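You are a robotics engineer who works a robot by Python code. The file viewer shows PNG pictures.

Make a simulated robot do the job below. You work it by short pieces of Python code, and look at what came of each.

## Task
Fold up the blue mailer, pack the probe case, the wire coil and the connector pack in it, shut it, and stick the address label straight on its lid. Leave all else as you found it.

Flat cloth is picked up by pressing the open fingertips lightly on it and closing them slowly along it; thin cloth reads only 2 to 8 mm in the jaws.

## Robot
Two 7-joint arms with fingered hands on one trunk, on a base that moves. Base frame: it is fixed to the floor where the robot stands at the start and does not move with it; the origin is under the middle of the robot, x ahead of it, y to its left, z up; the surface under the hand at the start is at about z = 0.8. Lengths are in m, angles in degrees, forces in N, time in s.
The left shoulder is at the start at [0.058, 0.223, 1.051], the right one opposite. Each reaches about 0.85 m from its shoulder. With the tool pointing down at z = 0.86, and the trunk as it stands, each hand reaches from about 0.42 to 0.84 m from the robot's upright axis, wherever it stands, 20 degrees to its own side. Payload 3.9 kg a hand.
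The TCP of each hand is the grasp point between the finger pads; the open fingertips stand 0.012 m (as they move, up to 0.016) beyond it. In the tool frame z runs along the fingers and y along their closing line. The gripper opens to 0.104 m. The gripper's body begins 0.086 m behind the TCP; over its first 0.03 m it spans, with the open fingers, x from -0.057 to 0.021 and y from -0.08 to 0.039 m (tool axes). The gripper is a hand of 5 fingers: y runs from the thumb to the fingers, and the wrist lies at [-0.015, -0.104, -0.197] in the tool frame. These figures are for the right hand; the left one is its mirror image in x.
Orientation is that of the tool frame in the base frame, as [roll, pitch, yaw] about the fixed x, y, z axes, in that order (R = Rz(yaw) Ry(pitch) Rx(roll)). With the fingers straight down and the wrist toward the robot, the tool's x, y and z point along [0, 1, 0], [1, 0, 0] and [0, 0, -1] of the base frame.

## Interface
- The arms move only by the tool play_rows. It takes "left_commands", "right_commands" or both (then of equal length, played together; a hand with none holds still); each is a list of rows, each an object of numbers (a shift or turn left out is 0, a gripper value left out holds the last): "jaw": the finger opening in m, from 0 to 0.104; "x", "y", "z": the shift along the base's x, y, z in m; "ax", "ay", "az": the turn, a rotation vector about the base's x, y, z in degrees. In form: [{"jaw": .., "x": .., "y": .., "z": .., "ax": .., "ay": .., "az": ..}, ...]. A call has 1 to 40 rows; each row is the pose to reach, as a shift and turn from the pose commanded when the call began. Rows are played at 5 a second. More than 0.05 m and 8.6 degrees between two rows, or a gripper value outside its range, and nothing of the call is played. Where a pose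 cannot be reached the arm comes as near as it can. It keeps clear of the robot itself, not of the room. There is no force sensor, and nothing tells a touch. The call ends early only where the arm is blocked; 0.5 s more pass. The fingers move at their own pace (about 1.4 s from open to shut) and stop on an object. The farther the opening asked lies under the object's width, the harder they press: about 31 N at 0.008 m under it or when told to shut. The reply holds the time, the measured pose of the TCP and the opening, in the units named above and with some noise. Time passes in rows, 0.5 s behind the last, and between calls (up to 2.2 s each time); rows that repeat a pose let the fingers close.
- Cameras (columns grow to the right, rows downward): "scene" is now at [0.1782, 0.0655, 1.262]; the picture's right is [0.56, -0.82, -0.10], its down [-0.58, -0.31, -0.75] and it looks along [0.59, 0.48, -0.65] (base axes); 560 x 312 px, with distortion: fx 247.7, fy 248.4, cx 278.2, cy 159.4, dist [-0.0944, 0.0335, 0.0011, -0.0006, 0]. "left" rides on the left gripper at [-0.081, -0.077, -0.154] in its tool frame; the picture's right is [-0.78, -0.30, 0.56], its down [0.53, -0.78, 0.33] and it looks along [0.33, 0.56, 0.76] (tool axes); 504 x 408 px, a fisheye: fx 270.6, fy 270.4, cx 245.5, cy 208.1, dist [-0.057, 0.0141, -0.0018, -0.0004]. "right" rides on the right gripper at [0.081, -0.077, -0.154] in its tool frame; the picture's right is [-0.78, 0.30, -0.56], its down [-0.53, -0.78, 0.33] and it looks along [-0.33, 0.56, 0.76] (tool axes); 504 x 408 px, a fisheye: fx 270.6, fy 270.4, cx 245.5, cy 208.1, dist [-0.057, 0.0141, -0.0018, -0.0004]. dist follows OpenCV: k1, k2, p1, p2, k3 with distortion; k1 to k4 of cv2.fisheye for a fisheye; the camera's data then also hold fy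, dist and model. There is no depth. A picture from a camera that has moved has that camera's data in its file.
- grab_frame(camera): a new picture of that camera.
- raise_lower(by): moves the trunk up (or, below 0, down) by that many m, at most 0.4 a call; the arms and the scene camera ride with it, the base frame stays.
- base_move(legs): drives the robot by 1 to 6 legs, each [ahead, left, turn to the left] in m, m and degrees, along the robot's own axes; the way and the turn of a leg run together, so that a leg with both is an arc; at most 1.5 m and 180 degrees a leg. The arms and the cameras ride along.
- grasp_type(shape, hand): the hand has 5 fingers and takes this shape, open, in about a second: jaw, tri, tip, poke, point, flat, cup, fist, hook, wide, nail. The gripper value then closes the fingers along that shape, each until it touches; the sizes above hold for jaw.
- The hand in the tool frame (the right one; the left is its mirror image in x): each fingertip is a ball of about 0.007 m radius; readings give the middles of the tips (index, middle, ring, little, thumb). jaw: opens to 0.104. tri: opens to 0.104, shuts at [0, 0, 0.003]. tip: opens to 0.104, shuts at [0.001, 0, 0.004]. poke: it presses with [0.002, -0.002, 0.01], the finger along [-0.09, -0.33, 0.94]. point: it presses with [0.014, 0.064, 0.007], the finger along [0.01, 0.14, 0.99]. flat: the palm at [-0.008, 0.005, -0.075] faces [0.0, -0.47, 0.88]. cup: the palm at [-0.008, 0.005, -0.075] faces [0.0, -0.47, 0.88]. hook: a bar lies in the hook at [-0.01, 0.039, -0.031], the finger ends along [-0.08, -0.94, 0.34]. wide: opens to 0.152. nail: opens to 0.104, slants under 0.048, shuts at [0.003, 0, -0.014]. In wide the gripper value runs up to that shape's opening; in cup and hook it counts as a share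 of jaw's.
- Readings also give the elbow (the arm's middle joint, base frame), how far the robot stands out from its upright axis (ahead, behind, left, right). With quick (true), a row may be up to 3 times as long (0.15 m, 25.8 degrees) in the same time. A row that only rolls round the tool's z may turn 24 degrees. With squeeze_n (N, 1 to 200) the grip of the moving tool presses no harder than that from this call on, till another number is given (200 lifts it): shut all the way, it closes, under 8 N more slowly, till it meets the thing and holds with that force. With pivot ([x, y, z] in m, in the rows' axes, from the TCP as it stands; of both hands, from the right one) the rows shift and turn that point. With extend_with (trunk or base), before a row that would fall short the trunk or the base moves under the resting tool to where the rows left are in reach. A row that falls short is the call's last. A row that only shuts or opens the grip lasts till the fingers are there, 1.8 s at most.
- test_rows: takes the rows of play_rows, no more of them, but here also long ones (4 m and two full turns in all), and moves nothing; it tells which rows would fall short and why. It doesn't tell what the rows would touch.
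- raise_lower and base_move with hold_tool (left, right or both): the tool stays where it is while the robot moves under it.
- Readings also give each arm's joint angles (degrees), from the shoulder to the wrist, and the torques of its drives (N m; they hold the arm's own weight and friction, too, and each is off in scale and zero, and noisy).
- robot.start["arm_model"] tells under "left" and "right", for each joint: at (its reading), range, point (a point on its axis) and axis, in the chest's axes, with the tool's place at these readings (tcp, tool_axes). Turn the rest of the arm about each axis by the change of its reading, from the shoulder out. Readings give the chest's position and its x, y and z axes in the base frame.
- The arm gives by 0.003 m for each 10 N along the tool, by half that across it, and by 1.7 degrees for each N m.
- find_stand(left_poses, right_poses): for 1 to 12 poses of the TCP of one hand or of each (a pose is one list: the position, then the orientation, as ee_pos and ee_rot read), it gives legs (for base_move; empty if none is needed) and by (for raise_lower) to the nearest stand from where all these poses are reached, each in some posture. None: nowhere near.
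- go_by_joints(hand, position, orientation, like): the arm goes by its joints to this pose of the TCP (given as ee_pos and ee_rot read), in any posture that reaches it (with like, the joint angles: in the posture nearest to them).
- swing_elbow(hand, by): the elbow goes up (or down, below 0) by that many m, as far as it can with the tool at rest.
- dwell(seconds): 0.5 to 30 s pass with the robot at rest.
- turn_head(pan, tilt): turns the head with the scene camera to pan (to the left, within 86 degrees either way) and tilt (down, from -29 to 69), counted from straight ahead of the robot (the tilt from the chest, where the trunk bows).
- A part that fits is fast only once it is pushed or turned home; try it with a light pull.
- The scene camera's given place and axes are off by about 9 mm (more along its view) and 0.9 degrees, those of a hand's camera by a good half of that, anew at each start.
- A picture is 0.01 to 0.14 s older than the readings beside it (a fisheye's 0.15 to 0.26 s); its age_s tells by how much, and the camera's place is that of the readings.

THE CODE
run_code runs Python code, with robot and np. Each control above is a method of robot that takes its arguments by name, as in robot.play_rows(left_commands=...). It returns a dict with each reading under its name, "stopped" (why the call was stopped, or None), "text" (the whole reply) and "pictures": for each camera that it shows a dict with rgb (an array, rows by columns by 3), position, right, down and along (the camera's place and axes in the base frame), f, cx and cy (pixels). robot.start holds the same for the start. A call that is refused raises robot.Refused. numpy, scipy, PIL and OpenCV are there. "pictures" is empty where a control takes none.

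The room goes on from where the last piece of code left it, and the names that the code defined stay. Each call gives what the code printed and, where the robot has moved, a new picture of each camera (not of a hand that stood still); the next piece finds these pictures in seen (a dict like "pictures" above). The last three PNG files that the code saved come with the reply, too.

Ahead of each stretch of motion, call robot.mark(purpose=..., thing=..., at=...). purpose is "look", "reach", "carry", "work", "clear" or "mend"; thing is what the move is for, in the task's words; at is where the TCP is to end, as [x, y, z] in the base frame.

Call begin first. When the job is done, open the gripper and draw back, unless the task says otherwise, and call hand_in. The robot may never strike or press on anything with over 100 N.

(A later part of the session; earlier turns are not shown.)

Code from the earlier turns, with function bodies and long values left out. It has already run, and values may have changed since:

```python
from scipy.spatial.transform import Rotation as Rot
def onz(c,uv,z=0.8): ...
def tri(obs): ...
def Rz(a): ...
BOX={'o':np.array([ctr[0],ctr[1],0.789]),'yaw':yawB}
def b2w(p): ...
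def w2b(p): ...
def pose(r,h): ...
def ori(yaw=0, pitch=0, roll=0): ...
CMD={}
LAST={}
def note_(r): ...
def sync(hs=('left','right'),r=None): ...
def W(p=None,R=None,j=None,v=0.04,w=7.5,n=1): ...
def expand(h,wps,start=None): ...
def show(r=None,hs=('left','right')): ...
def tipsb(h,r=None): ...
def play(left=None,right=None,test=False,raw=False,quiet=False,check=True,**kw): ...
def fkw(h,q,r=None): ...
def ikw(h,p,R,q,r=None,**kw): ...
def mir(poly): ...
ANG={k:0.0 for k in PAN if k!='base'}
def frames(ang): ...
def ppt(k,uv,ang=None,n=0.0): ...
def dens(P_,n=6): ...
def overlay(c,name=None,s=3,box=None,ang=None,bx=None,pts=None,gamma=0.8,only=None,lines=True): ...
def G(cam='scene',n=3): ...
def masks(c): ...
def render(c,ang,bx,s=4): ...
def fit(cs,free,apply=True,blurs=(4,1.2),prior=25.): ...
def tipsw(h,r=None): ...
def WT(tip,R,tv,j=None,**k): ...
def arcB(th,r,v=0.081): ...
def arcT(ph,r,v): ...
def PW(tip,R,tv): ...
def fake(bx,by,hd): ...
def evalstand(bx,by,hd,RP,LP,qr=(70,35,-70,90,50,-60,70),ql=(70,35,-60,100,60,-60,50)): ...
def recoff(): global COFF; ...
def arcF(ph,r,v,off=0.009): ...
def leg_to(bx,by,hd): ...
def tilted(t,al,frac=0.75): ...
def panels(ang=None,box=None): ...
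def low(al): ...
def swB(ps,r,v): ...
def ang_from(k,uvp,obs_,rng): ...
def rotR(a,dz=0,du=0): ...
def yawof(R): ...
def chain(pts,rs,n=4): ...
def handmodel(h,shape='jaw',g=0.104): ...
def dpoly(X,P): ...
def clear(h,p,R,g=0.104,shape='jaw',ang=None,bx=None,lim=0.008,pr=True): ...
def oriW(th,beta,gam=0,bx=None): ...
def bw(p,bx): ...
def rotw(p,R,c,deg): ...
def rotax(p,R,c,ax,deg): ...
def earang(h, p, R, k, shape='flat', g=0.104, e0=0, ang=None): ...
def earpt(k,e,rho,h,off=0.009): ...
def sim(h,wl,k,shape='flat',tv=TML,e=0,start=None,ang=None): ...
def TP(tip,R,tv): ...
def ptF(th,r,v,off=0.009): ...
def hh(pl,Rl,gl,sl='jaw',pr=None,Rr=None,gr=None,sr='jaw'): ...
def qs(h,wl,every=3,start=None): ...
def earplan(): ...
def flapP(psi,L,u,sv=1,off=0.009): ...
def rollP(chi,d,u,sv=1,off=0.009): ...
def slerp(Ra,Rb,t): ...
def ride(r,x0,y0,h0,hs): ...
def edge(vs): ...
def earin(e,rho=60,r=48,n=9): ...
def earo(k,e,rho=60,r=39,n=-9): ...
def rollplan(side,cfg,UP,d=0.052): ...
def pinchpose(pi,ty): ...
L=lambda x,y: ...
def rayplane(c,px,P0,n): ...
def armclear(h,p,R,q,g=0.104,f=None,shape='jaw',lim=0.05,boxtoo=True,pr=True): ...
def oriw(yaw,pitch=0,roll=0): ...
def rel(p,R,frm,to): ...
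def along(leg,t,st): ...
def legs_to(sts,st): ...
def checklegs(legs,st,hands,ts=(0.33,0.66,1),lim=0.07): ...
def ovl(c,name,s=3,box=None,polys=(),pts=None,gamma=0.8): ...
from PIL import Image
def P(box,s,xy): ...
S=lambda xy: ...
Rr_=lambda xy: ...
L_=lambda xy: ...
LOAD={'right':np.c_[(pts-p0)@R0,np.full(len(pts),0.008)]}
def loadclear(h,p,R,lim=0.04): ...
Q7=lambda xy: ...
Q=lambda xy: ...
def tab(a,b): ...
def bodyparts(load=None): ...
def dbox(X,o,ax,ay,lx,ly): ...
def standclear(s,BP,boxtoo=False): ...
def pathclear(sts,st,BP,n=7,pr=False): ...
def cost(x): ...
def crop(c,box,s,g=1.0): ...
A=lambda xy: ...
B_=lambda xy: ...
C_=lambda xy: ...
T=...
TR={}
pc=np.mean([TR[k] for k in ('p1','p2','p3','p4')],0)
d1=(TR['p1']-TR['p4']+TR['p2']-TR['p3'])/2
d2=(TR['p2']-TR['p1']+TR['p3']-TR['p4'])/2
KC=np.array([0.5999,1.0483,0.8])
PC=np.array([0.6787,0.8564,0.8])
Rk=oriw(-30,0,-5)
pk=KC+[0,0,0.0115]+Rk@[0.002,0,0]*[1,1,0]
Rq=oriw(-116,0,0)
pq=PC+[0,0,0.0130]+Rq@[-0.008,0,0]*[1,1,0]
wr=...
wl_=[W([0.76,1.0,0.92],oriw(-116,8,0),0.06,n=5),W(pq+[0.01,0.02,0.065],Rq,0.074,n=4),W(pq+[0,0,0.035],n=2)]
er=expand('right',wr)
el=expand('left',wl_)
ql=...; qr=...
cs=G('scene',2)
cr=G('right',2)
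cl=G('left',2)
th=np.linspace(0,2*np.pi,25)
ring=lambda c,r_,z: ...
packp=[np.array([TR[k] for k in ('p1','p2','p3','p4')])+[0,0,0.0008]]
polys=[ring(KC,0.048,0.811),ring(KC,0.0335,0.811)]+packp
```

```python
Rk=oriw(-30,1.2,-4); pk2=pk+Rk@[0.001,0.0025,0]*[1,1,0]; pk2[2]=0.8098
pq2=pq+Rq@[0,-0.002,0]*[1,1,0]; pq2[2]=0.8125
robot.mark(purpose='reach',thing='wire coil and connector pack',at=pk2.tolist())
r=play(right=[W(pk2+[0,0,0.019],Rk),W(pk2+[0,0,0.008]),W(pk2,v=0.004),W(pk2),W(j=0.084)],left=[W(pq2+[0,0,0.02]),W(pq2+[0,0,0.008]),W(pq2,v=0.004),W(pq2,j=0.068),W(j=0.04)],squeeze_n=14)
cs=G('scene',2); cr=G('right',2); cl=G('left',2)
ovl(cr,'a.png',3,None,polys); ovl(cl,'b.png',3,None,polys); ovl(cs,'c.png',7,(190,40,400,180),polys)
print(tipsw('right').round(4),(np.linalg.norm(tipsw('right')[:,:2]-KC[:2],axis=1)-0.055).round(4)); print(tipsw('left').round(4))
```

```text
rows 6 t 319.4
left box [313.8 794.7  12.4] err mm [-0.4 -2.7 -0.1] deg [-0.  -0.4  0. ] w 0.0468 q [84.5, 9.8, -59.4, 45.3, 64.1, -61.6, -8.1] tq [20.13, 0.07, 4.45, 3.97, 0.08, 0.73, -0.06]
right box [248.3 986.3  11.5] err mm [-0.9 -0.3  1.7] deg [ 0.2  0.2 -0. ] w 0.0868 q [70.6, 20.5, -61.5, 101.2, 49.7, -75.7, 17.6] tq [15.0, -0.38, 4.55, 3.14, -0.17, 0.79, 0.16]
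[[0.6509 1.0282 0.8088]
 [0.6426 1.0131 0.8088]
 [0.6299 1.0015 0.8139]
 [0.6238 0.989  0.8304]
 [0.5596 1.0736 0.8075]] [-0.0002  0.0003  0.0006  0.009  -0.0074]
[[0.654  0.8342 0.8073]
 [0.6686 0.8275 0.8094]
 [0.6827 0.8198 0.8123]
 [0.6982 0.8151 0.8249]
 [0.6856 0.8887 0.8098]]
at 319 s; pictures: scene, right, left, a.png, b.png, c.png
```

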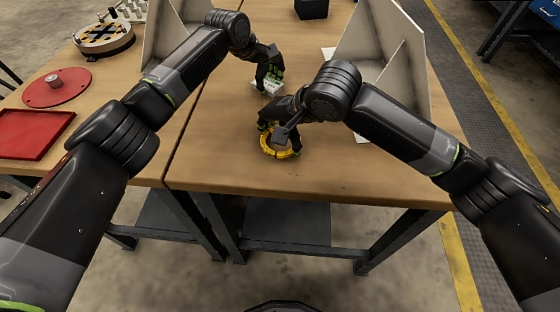

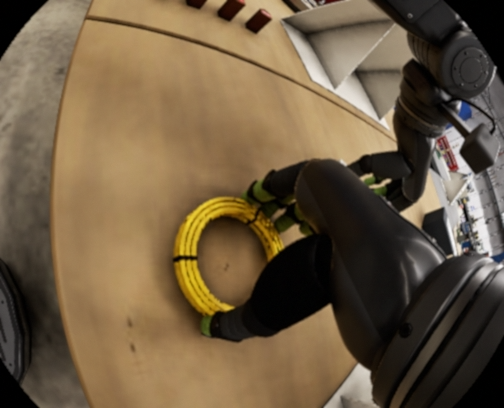

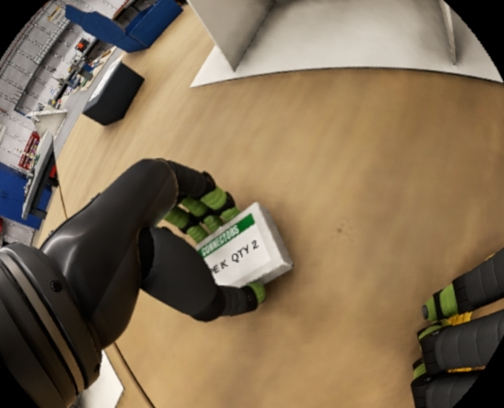

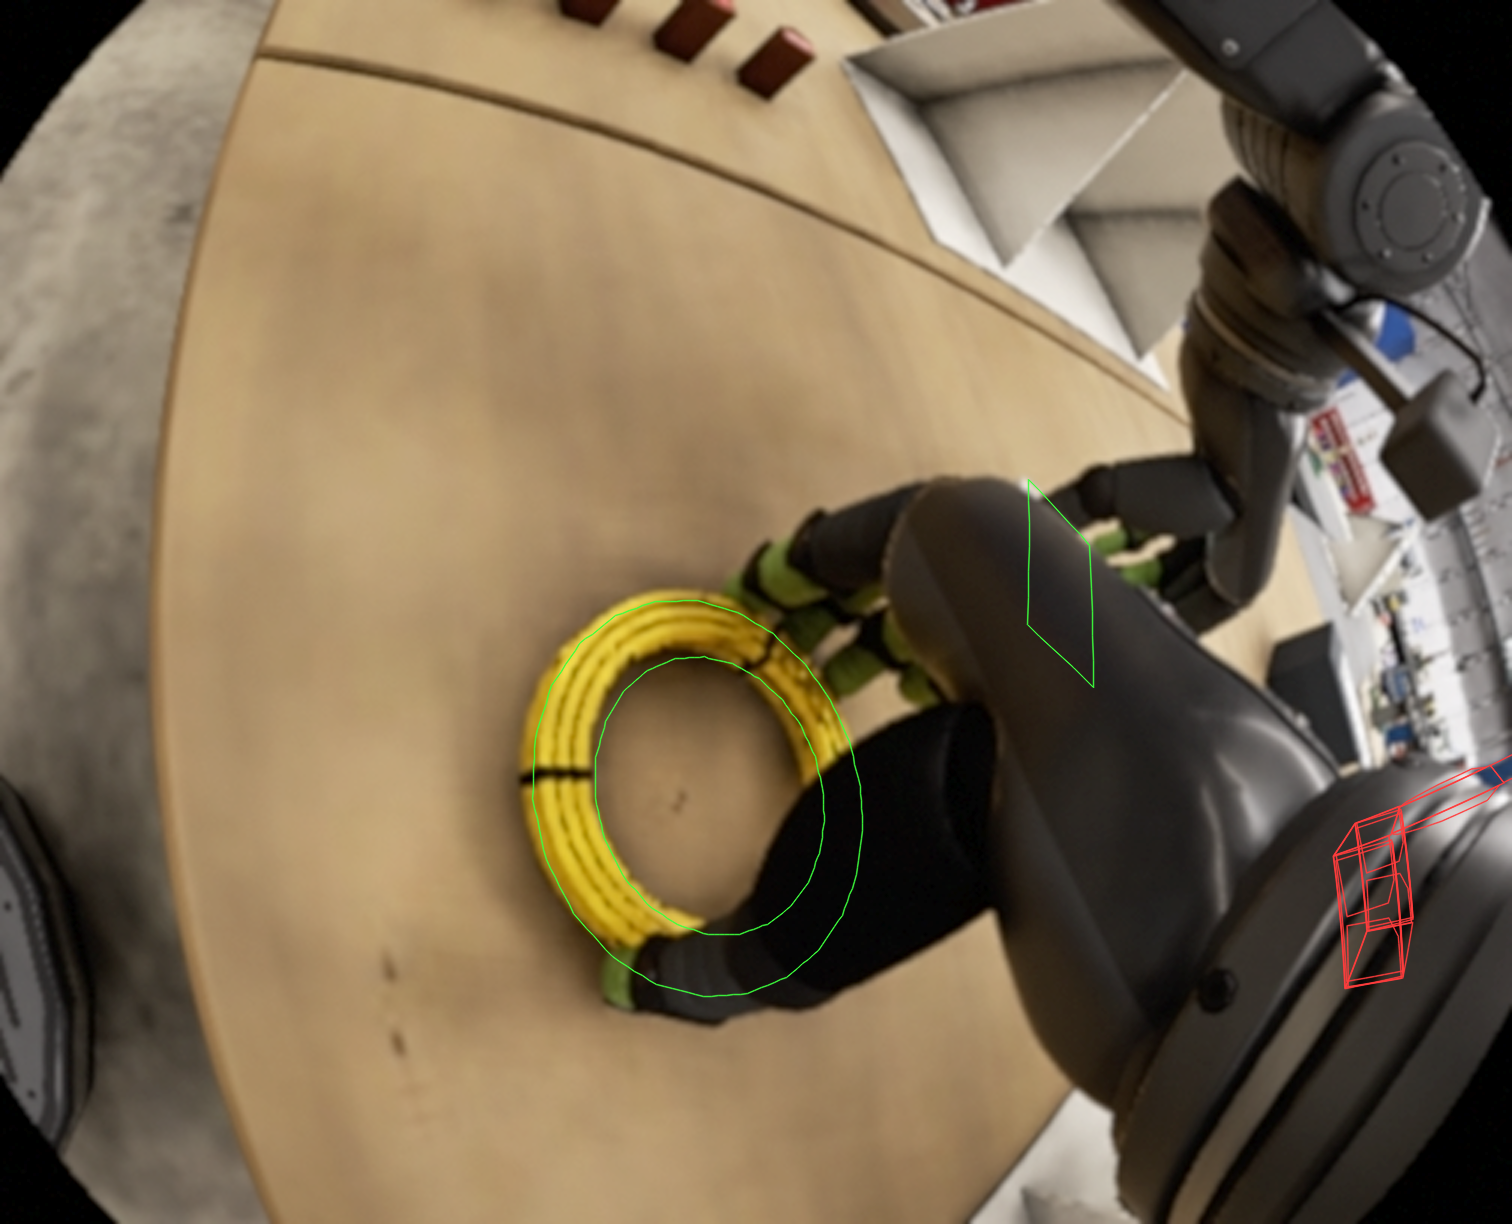

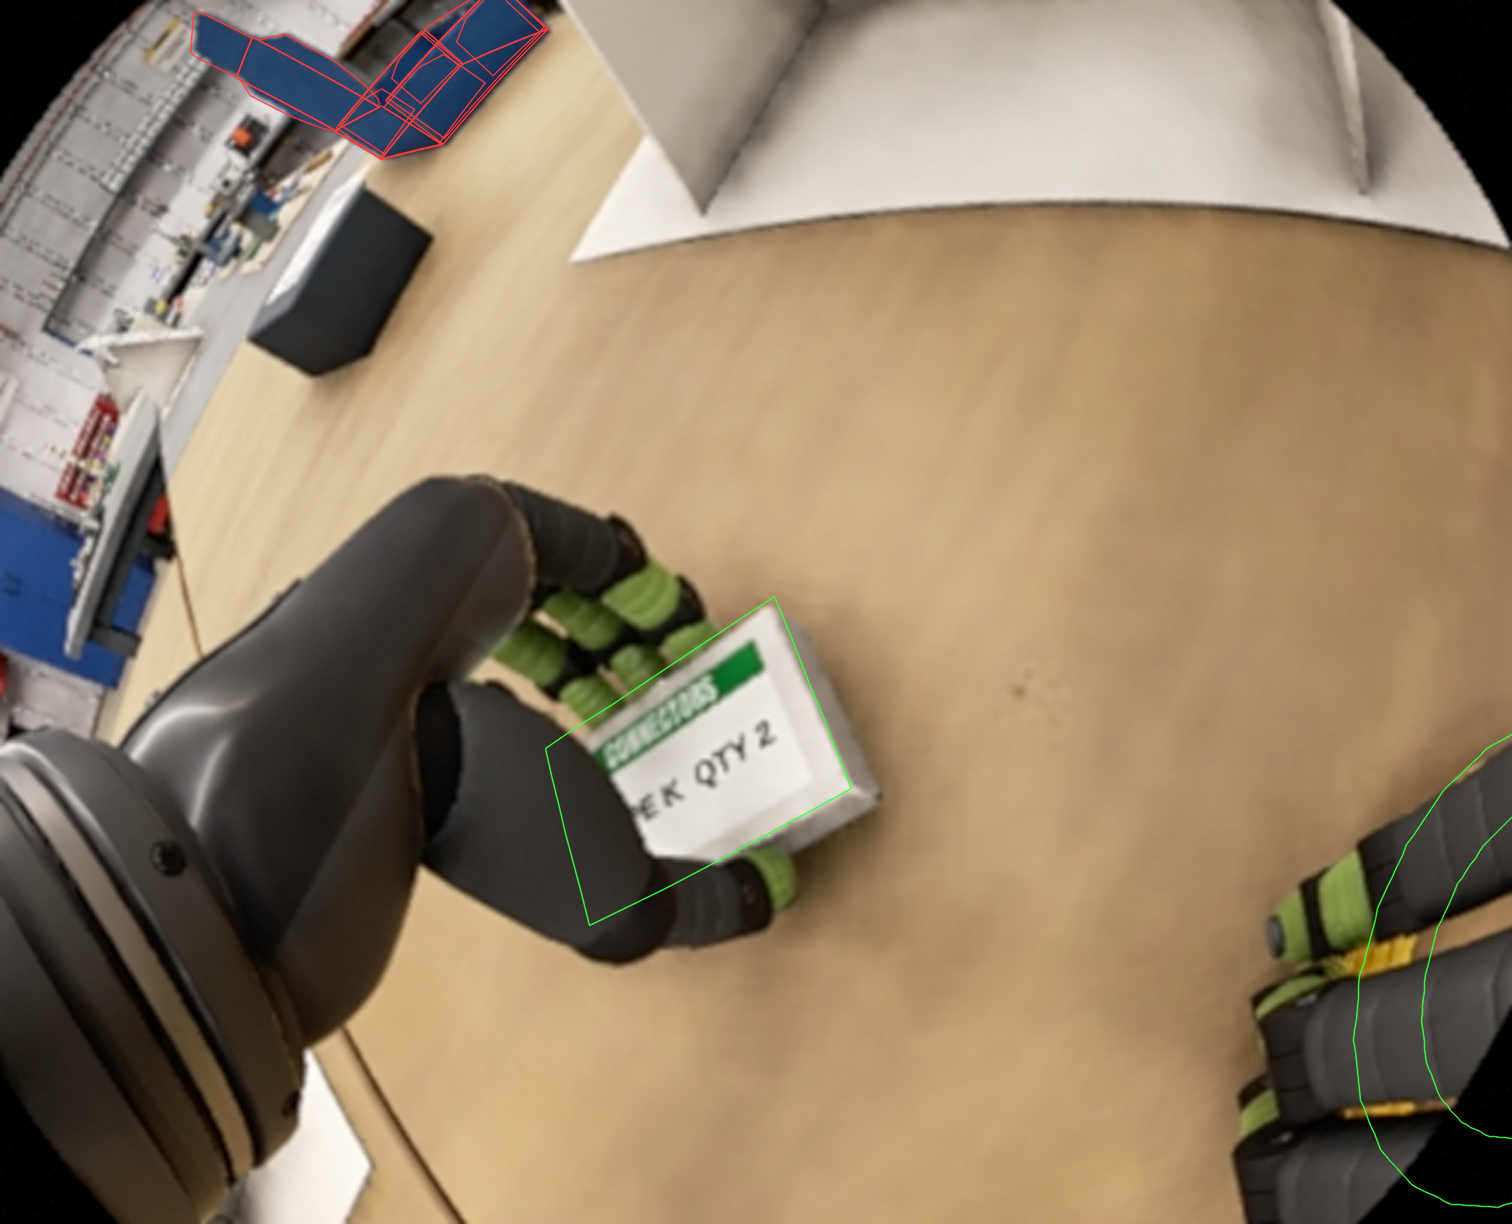

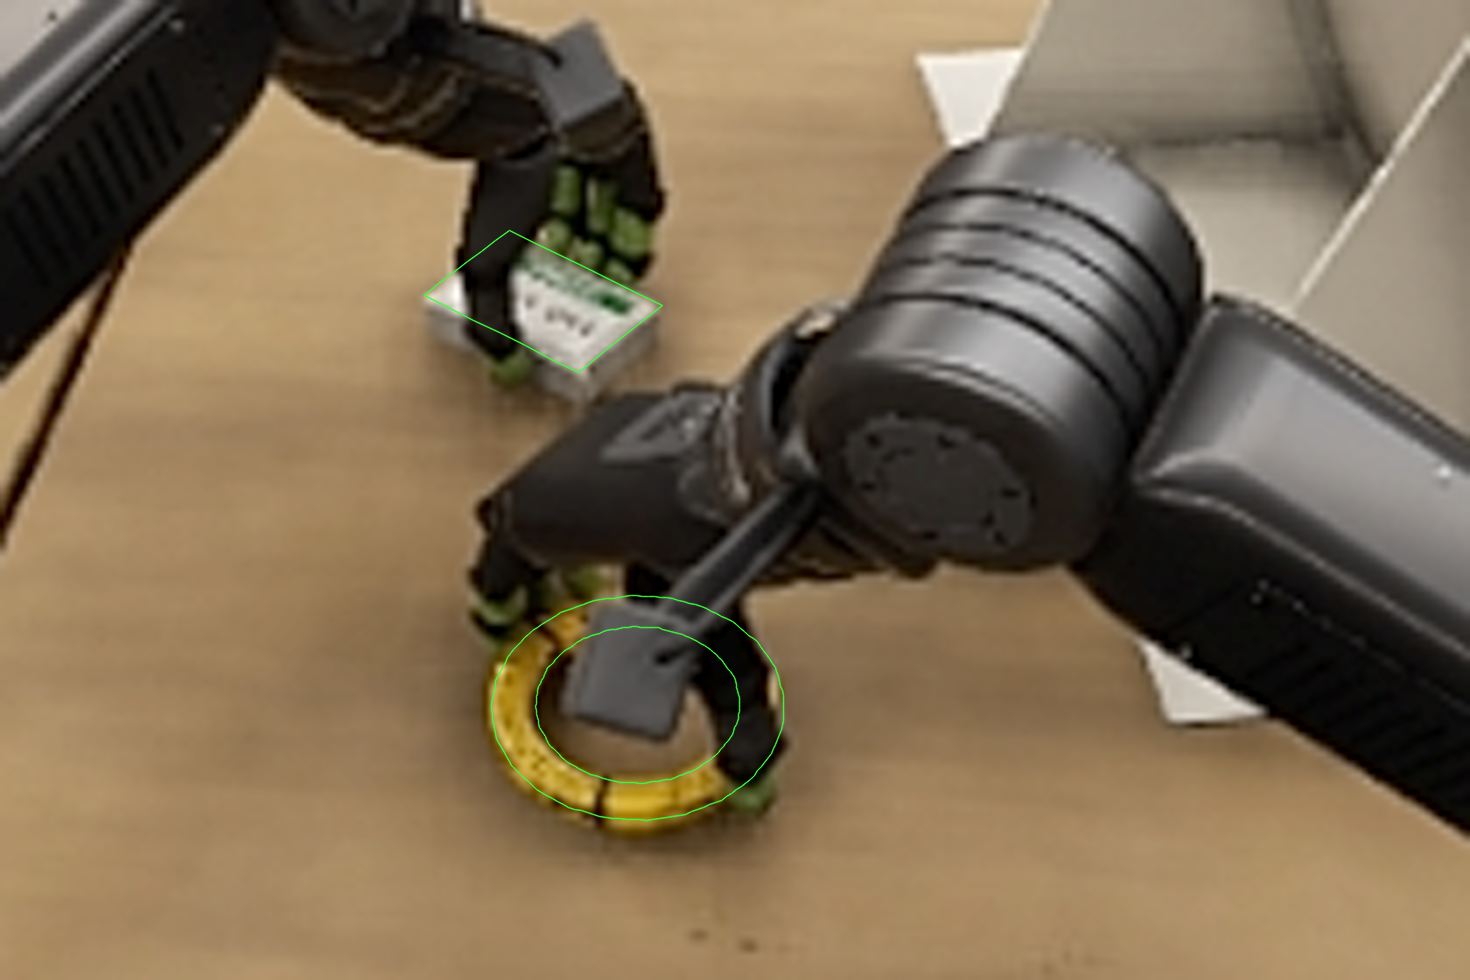

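```python
st=LAST['robot x, y, heading']
pR,RR=pose(LAST,'right'); pL,RL=pose(LAST,'left')
LOAD['right']=np.c_[(ring(KC+[0.002,0,0],0.041,0.8055)[:-1:2]-pR)@RR,np.full(12,0.007)]
a_=np.array([np.cos(np.radians(-26)),np.sin(np.radians(-26)),0]); b_=np.cross([0,0,1],a_)
pts=np.array([PC+[0.001,0.002,0.009]+i*a_+j*b_ for i in (-0.032,0,0.032) for j in (-0.018,0.018)])
LOAD['left']=np.c_[(pts-pL)@RL,np.full(6,0.009)]
ptr,Rtr=rel([0.42,-0.14,0.95],oriw(52,1.2,-4),(0,0,0),st); ptl,Rtl=rel([0.43,0.19,0.95],oriw(-25,0,0),(0,0,0),st)
wr=[W(pk2+[0,0,0.008],j=0.078),W(pk2+[0,0.002,0.035],v=0.014),W(pk2+[-0.03,0.02,0.09],v=0.03),W(ptr,Rtr,v=0.035)]
wl_=[W(pq2+[0,0,0.008]),W(pq2+[0,0.002,0.035],v=0.014),W(pq2+[0.02,0.03,0.09],v=0.03),W(pq2+[0.06,0.15,0.125],oriw(-112),v=0.045),W(ptl,Rtl,v=0.045)]
er=expand('right',wr); el=expand('left',wl_); print(len(er),len(el))
qr=np.array(LAST['right_joint angles']); ql=np.array(LAST['left_joint angles']); m=9
for i in range(max(len(er),len(el))):
    a=er[min(i,len(er)-1)]; b=el[min(i,len(el)-1)]
    qr=armclear('right',a[0],a[1],qr,a[2],pr=(i%3==0),lim=0.09); ql=armclear('left',b[0],b[1],ql,b[2],pr=(i%4==0),lim=0.09)
    m=min(m,hh(b[0],b[1],0.05,'jaw',a[0],a[1],0.09))
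print('hands',m); assert m>0.04
robot.mark(purpose='carry',thing='wire coil and connector pack',at=ptr.tolist())
r=play(left=wl_,right=wr)
cs=G('scene',2); cr=G('right',2); cl=G('left',2)
Image.fromarray(cs['rgb']).resize((1680,936),Image.LANCZOS).save('a.png')
```

```text
11 13
right [ 85.  25. -78. 102.  59. -66.  26.] e0.000 elbow [0.21 1.15 0.97] {'fore': ('card', 0.074)}
left [ 87.  11. -65.  46.  70. -61.  -7.] e0.000 elbow [0.82 1.24 0.99] {}
right [ 92.  27. -79. 105.  65. -67.  28.] e0.000 elbow [0.2  1.15 1.01] {'fore': ('card', 0.066)}
left [ 92.  17. -67.  56.  74. -66.  -1.] e0.000 elbow [0.85 1.25 1.02] {}
right [ 98.  36. -77. 114.  73. -70.  28.] e0.000 elbow [0.15 1.16 1.04] {'fore': ('card', 0.087)}
left [ 97.  42. -72.  95.  78. -72.  20.] e0.000 elbow [0.97 1.33 1.05] {}
right [ 98.  52. -70. 125.  84. -72.  21.] e0.000 elbow [0.07 1.21 1.05] {'little': ('card', 0.074), 'palm': ('card', 0.068)}
right [ 98.  58. -66. 127.  88. -73.  18.] e0.000 elbow [0.05 1.23 1.04] {'ring': ('card', 0.08), 'little': ('card', 0.062), 'palm': ('card', 0.063)}
left [100.  64. -69. 129.  80. -78.  42.] e0.000 elbow [1.03 1.44 1.06] {}
hands 0.058
rows 13 t 322.6
left box [ 397.3 1100.5  150.8] err mm [-0.9 -1.8  0.8] deg [-0.  -0.1 -0.3] w 0.0463 q [81.4, 58.1, -47.5, 129.7, 75.0, -88.9, 39.3] tq [11.56, 2.35, 5.51, -0.95, -0.41, 0.53, -0.09]
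right box [  69.8 1058.8  150. ] err mm [-1.1 -0.8  0. ] deg [-0.   0.1 -0.2] w 0.0855 q [74.2, 48.0, -38.6, 127.8, 79.3, -90.2, 15.6] tq [12.64, 2.44, 4.73, -0.23, -0.34, 1.04, 0.07]
at 323 s; pictures: scene, right, left, a.png
```

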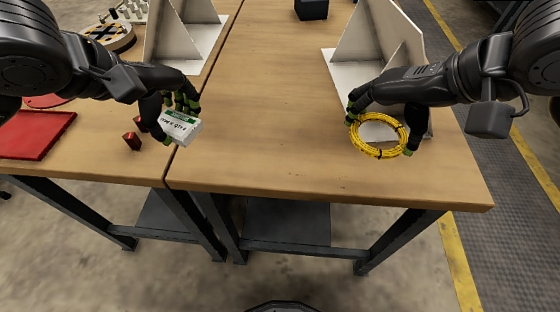

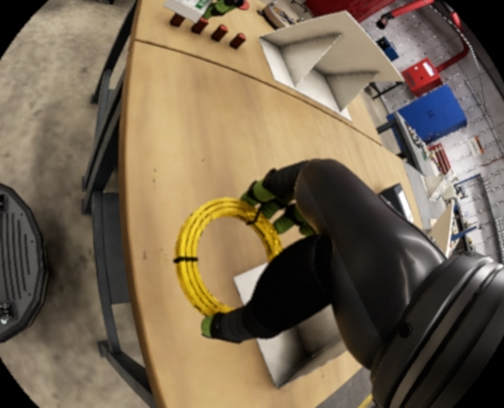

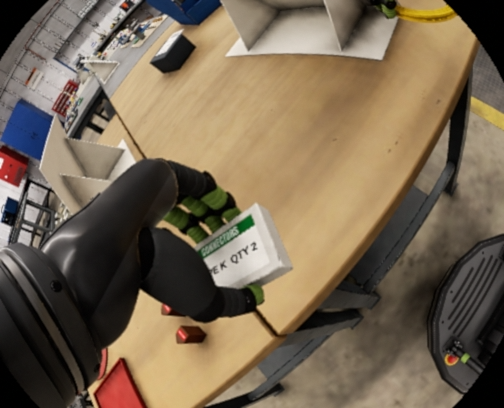

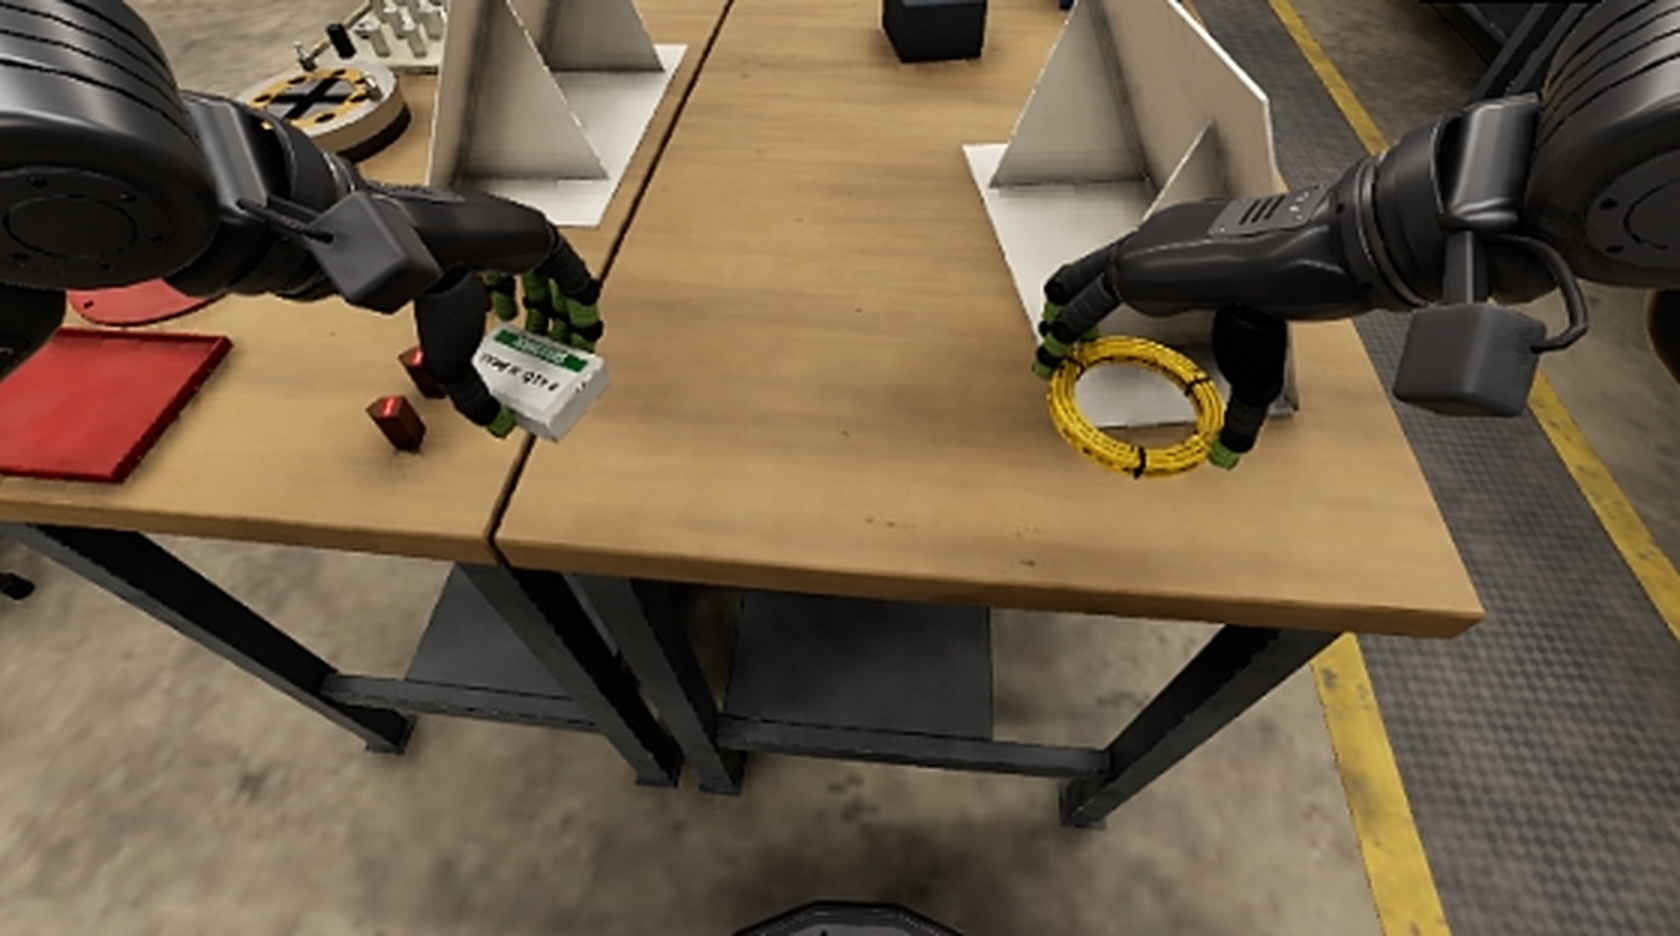

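```python
am=robot.start['arm_model']['right']
def Rhs(h,az,roll=0,dip=0):
    # handshake pose in box frame -> world; az: tool z turned inward from +u; roll>0 tips the index toward the robot; dip>0 points the fingers down
    s=1 if h=='right' else -1; a=np.radians(az)
    z=np.array([np.cos(a),s*np.sin(a),0]); y=np.array([np.sin(a),-s*np.cos(a),0]); x=np.cross(y,z)
    R=np.c_[x,y,z]; R=R@Rot.from_euler('z',-s*roll,degrees=True).as_matrix()
    R=Rot.from_rotvec(np.cross([0,0,1],z)*np.radians(dip)).as_matrix()@R
    return Rz(BOX['yaw'])@R
A_=lambda **k:{**ANG,**k}
print((Rz(-BOX['yaw'])@Rhs('right',90,90)).round(2)); print((Rz(-BOX['yaw'])@Rhs('left',90,90)).round(2))
for x0 in (-0.24,-0.19):
    f=fake(x0,0.05,1.1); print('stand',x0)
    q=np.array(LAST['right_joint angles'])
    seq=[('coil',b2w([0.02,-0.045,0.024]),ori(90,1,-4)),('up',b2w([0.0,-0.1,0.15]),ori(80,20,-4))]
    for T_ in (0,35,70,105): seq.append(('flap%d'%T_,b2w(ppt('T',(317+48,-98),A_(T=T_,lid=8))),Rhs('right',80,T_+4)))
    for w_,az,ld in ((0,65,0),(45,45,0),(95,28,10),(95,28,36)): seq.append(('wing%d'%w_,b2w(ppt('wR',(268,-173),A_(wR=w_,lid=ld))),Rhs('right',az)))
    seq.append(('tuck',b2w([-0.05,0,0.12]),ori(0,30,0)))
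    for n_,p,R in seq:
        q,e,a,Ps=ikw('right',p,R,q,f,it=150); print(n_,(w2b(p)*1000).round(),q.round(),'e%.3f'%e,Ps[3].round(2))
```

```text
[[-1.  0.  0.]
 [ 0. -0.  1.]
 [ 0.  1.  0.]]
[[ 1.  0.  0.]
 [ 0.  0. -1.]
 [-0.  1.  0.]]
stand -0.24
coil [ 20. -45.  24.] [ 86.  16. -66.  52.  99. -76. -62.] e0.000 [ 0.13 -0.24  0.98]
up [  -0. -100.  150.] [ 84.  33. -51.  71. 106. -73. -49.] e0.000 [ 0.1  -0.33  0.98]
flap0 [ 74. -98. 283.] [ 70.  34. -37.  82.  87. -30.  62.] e0.000 [ 0.08 -0.34  0.92]
flap35 [ 47. -98. 273.] [ 56.  19. -14.  80. 110. -35.  -7.] e0.000 [ 0.06 -0.27  0.85]
flap70 [ 31. -98. 248.] [ 57.   8.   0.  64. 125. -63. -60.] e0.000 [ 0.08 -0.21  0.84]
flap105 [ 32. -98. 220.] [  74.    6.   10.   28.  119.  -99. -103.] e0.000 [ 0.12 -0.2   0.93]
wing0 [  96. -173.  186.] [ 56.  38. -33.  86.  64. -21.  80.] e0.000 [ 0.03 -0.36  0.87]
wing45 [  58. -157.  189.] [ 42.  21. -18. 107.   5. -44. 113.] e0.000 [ 0.01 -0.28  0.79]
wing95 [  24. -114.  180.] [ 39.  10. -28. 113. -31. -63. 130.] e0.000 [ 0.   -0.21  0.77]
wing95 [ -15. -114.  142.] [ 29.  10. -28. 119. -37. -60. 131.] e0.000 [-0.05 -0.21  0.74]
tuck [-50.  -0. 120.] [ 80.  18. -71. 113.  10. -98.  73.] e0.000 [ 0.12 -0.25  0.95]
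stand -0.19
coil [ 20. -45.  24.] [ 84.  25. -68.  71.  98. -72. -51.] e0.000 [ 0.17 -0.29  0.97]
up [  -0. -100.  150.] [ 81.  40. -50.  86. 106. -69. -41.] e0.000 [ 0.13 -0.36  0.97]
flap0 [ 74. -98. 283.] [104.  53. -94.  96. 105.   3.  75.] e0.000 [ 0.09 -0.42  1.06]
flap35 [ 47. -98. 273.] [ 74.  50. -63.  94.  40.  16.  94.] e0.000 [ 0.08 -0.4   0.95]
flap70 [ 31. -98. 248.] [ 64.  41. -52.  81.  15.  44.  83.] e0.000 [ 0.09 -0.37  0.91]
flap105 [ 32. -98. 220.] [ 70.  31. -51.  57.   1.  77.  63.] e0.000 [ 0.13 -0.32  0.91]
wing0 [  96. -173.  186.] [ 47.  40. -26.  99.  53. -25.  90.] e0.000 [ 0.05 -0.37  0.85]
wing45 [  58. -157.  189.] [ 35.  23. -16. 118.   3. -49. 114.] e0.000 [ 0.03 -0.29  0.78]
wing95 [  24. -114.  180.] [ 34.  10. -29. 123. -33. -68. 128.] e0.000 [ 0.02 -0.22  0.76]
wing95 [ -15. -114.  142.] [ 23.  10. -30. 128. -40. -64. 130.] e0.000 [-0.03 -0.22  0.73]
tuck [-50.  -0. 120.] [  76.   17.  -70.  122.    6. -107.   72.] e0.000 [ 0.17 -0.24  0.93]
at 323 s; pictures: none, as the robot has not moved
```

```python
st=LAST['robot x, y, heading']; fin=[-0.22,0.05,1.1]
sts=[[0.035,1.46,-52],[-0.25,1.07,-12],fin]
res=pathclear(sts,st,bodyparts(LOAD),10); print({k:np.round(v,2).tolist() for k,v in res.items() if k in('table','card','colbase')},round(min(res['colarm']),2))
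print(legs_to(sts,st))
ok=min(res['card'])>0.04 and min(res['table'])>0.03 and min(res['colbase'])>0.04
print(ok)
```

```text
{'table': [0.12, 0.12, 0.12, 0.12, 0.12, 0.11, 0.11, 0.1, 0.08, 0.07, 0.06, 0.05, 0.04, 0.04, 0.04, 0.04, 0.05, 0.06, 0.08, 0.1, 0.12, 0.13, 0.15, 0.16, 0.17, 0.18, 0.18, 0.18, 0.18, 0.18], 'colbase': [0.36, 0.3, 0.25, 0.2, 0.15, 0.11, 0.08, 0.07, 0.08, 0.06, 0.05, 0.06, 0.09, 0.13, 0.18, 0.22, 0.27, 0.33, 0.39, 0.45, 0.56, 0.67, 0.77, 0.88, 0.99, 1.09, 1.19, 1.29, 1.4, 1.5], 'card': [0.05, 0.05, 0.05, 0.04, 0.04, 0.05, 0.06, 0.07, 0.08, 0.09, 0.09, 0.1, 0.11, 0.11, 0.12, 0.13, 0.13, 0.14, 0.14, 0.15, 0.11, 0.08, 0.1, 0.13, 0.15, 0.18, 0.2, 0.22, 0.27, 0.34]} 0.4
[[-0.09648610656171357, -0.45633833941507107, 27.799999999999997], [-0.03574672279110291, -0.4916902519724745, 40.0], [0.12701747558690607, -1.0147485597666699, 13.1]]
True
at 323 s; pictures: none, as the robot has not moved
```

```python
robot.mark(purpose='carry',thing='wire coil and connector pack',at=rel(*CMD['right'][:2],st,fin)[0].tolist())
r=note_(robot.base_move(legs=legs_to(sts,st))); print(r['stopped'],r['robot x, y, heading'],r['right_grip_width'],r['left_grip_width']); sync()
cs=G('scene',3); cr=G('right',2); cl=G('left',2)
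overlay(cs,'a.png',3,gamma=0.7); overlay(cs,'b.png',8,(200,20,360,190),gamma=0.6)
```

```text
None [-0.2219, 0.0515, 0.9] 0.0855 0.0449
at 333 s; pictures: scene, right, left, a.png, b.png
```

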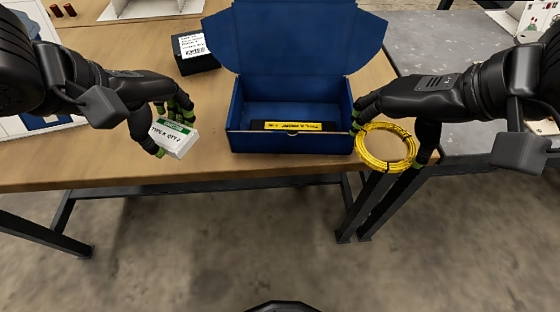

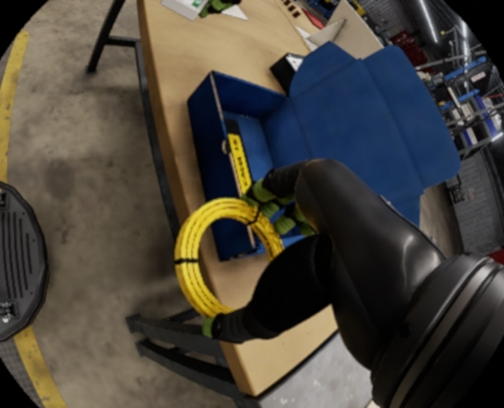

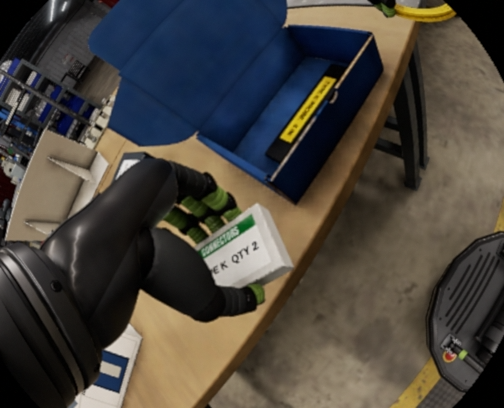

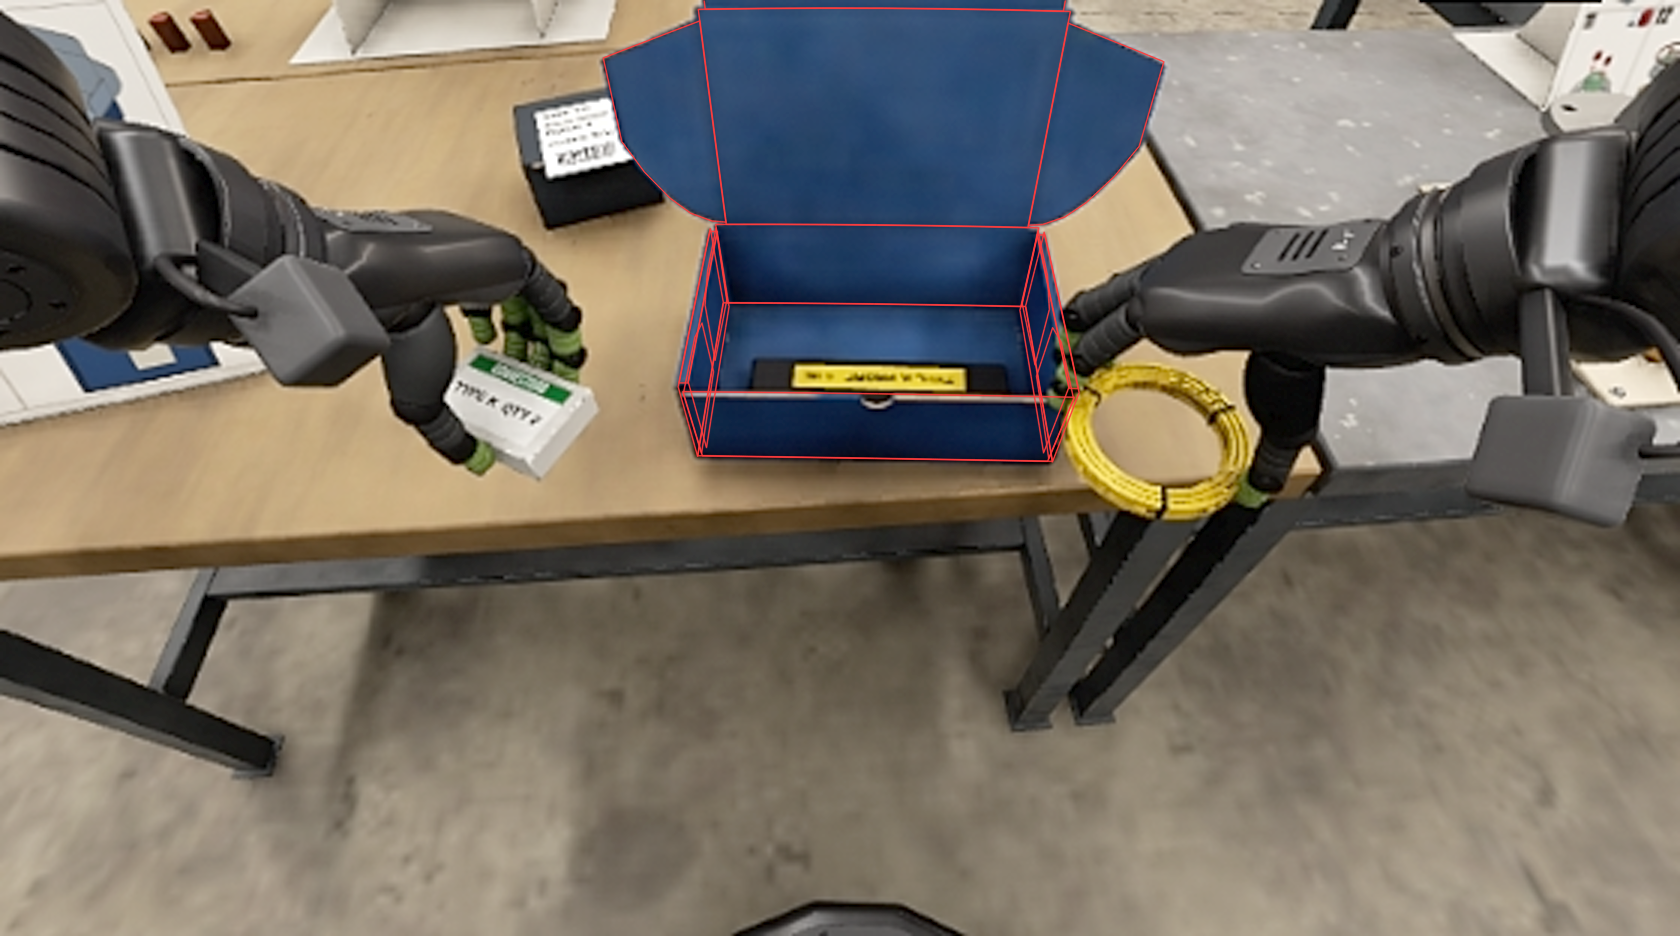

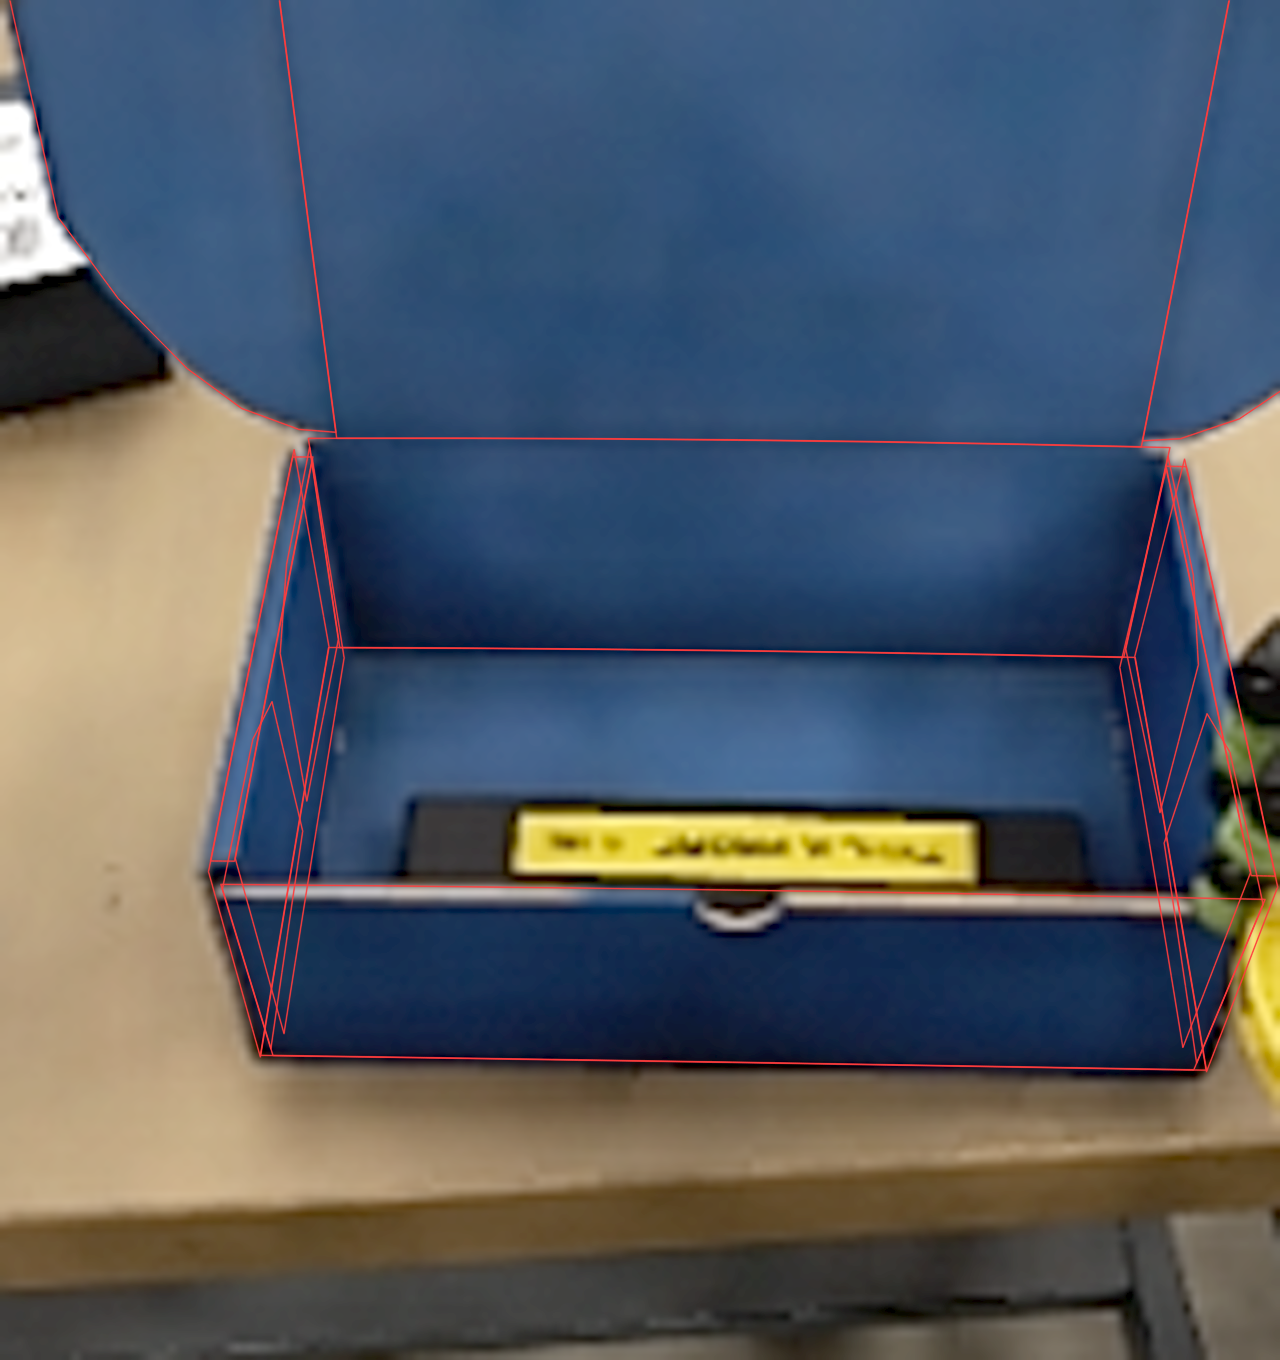

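```python
Q8=lambda xy:P((200,20),8,xy)
print('case',[w2b(onz(cs,Q8(p),0.815)[0]).round(4) for p in [(412,797),(1080,815),(515,810),(978,822)]])
pR,RR=pose(LAST,'right'); pL,RL=pose(LAST,'left')
lp=lambda h,p,R:LOAD[h][:,:3]@R.T+p
cen=lp('right',pR,RR).mean(0)
pk_top=(np.array([PC+[0.001,0.002,0.0175]+i*a_+j*b_ for i,j in ((-.04,-.026),(.04,-.026),(.04,.026),(-.04,.026))])-pq2)@Rq@RL.T+pL
polys=[ring(cen,0.048,cen[2]+0.0055),ring(cen,0.0335,cen[2]+0.0055),pk_top]
ovl(cs,'a.png',5,(130,90,450,190),polys); 
print('coil centre in tool',LOAD['right'][:,:3].mean(0).round(4),'pack',LOAD['left'][:,:3].mean(0).round(4))
Rc=ori(85,1.2,-4); pc_=b2w([0.022,-0.044,0.0235])
for u in (0.018,0.022,0.026):
    print(u,end=' '); clear('right',b2w([u,-0.044,0.0235]),Rc,0.104,lim=0.012)
print(loadclear('right',pc_,Rc,0.025))
```

```text
case [array([0.0029, 0.095 , 0.015 ]), array([-0.0006, -0.1019,  0.015 ]), array([-0.0019,  0.0641,  0.015 ]), array([-0.0041, -0.0716,  0.015 ])]
coil centre in tool [-0.0009 -0.0003  0.0061] pack [ 0.0072 -0.0028  0.0035]
0.018    index-base:12 middle-base:12 thumb-base:11 thumb-sR:11 thumb-iR:11
0.022    index-base:12 middle-base:12 little-B:8 little-lid:11 thumb-base:11 thumb-sR:11 thumb-iR:11
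0.026    index-base:12 middle-base:12 little-B:4 little-lid:7 thumb-base:11 thumb-sR:11 thumb-iR:11 palm-lid:11
{'base': 0.009, 'B': 0.013}
at 333 s; pictures: a.png
```

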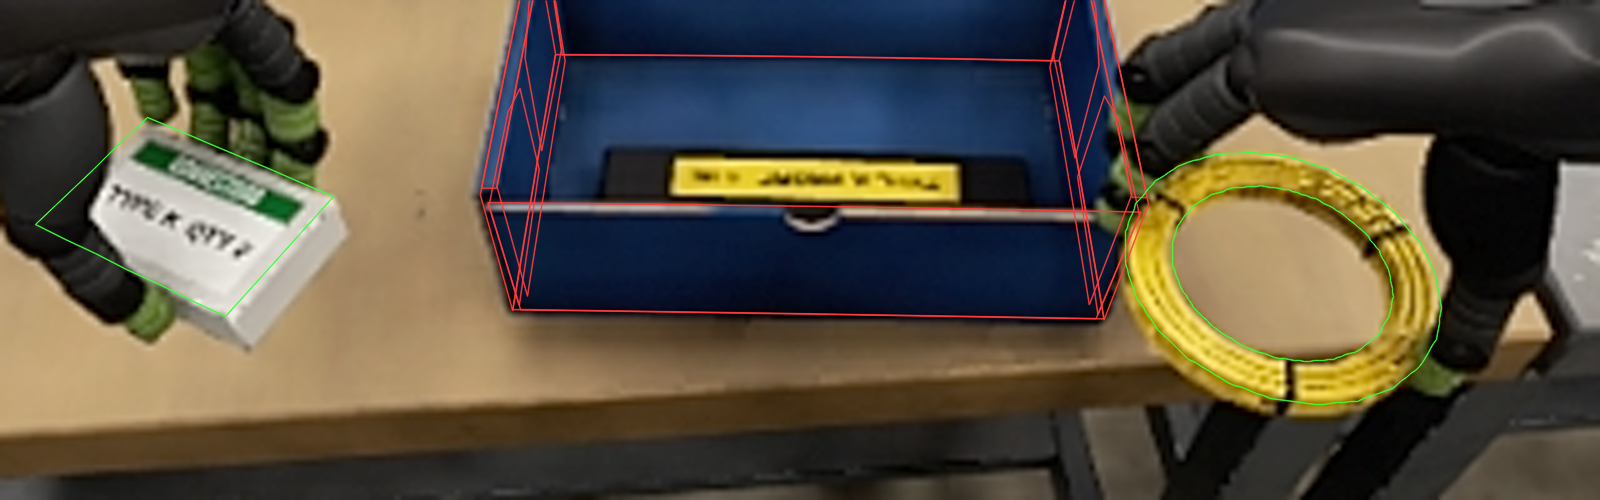

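```python
pc_=b2w([0.021,-0.044,0.0245])
wr=[W(b2w([-0.06,-0.07,0.14]),ori(72,1.2,-4),v=0.04),W(b2w([0.008,-0.046,0.115]),Rc,v=0.035),W(b2w([0.019,-0.044,0.075]),v=0.025),W(pc_+[0,0,0.012],v=0.02),W(pc_,v=0.006)]
q=np.array(LAST['right_joint angles'])
for i,(p,R,j) in enumerate(expand('right',wr)):
    o=clear('right',p,R,0.09,lim=0.012,pr=False); l=loadclear('right',p,R,0.015)
    if o or l: print(i,o,l)
robot.mark(purpose='carry',thing='wire coil',at=pc_.tolist())
r=play(right=wr,squeeze_n=10)
cs=G('scene',2); cr=G('right',2)
overlay(cs,'a.png',8,(200,20,400,170),gamma=0.6,lines=False); overlay(cr,'b.png',3,gamma=0.6,lines=False)
```

```text
10 [('little', 'B', 11)] {'B': 0.014}
11 [('little', 'B', 10)] {'B': 0.014}
12 [('little', 'B', 10), ('thumb', 'base', 12)] {'base': 0.01, 'B': 0.014}
rows 13 t 336.1
right box [ 19.4 -43.6  23.9] err mm [-1.6  0.4 -0.6] deg [-0.2  0.   0. ] w 0.0846 q [74.4, 21.1, -49.2, 76.0, 80.4, -80.1, -44.8] tq [15.42, 0.43, 3.08, 3.66, 0.25, 0.47, 0.17]
at 336 s; pictures: scene, right, left, a.png, b.png
```

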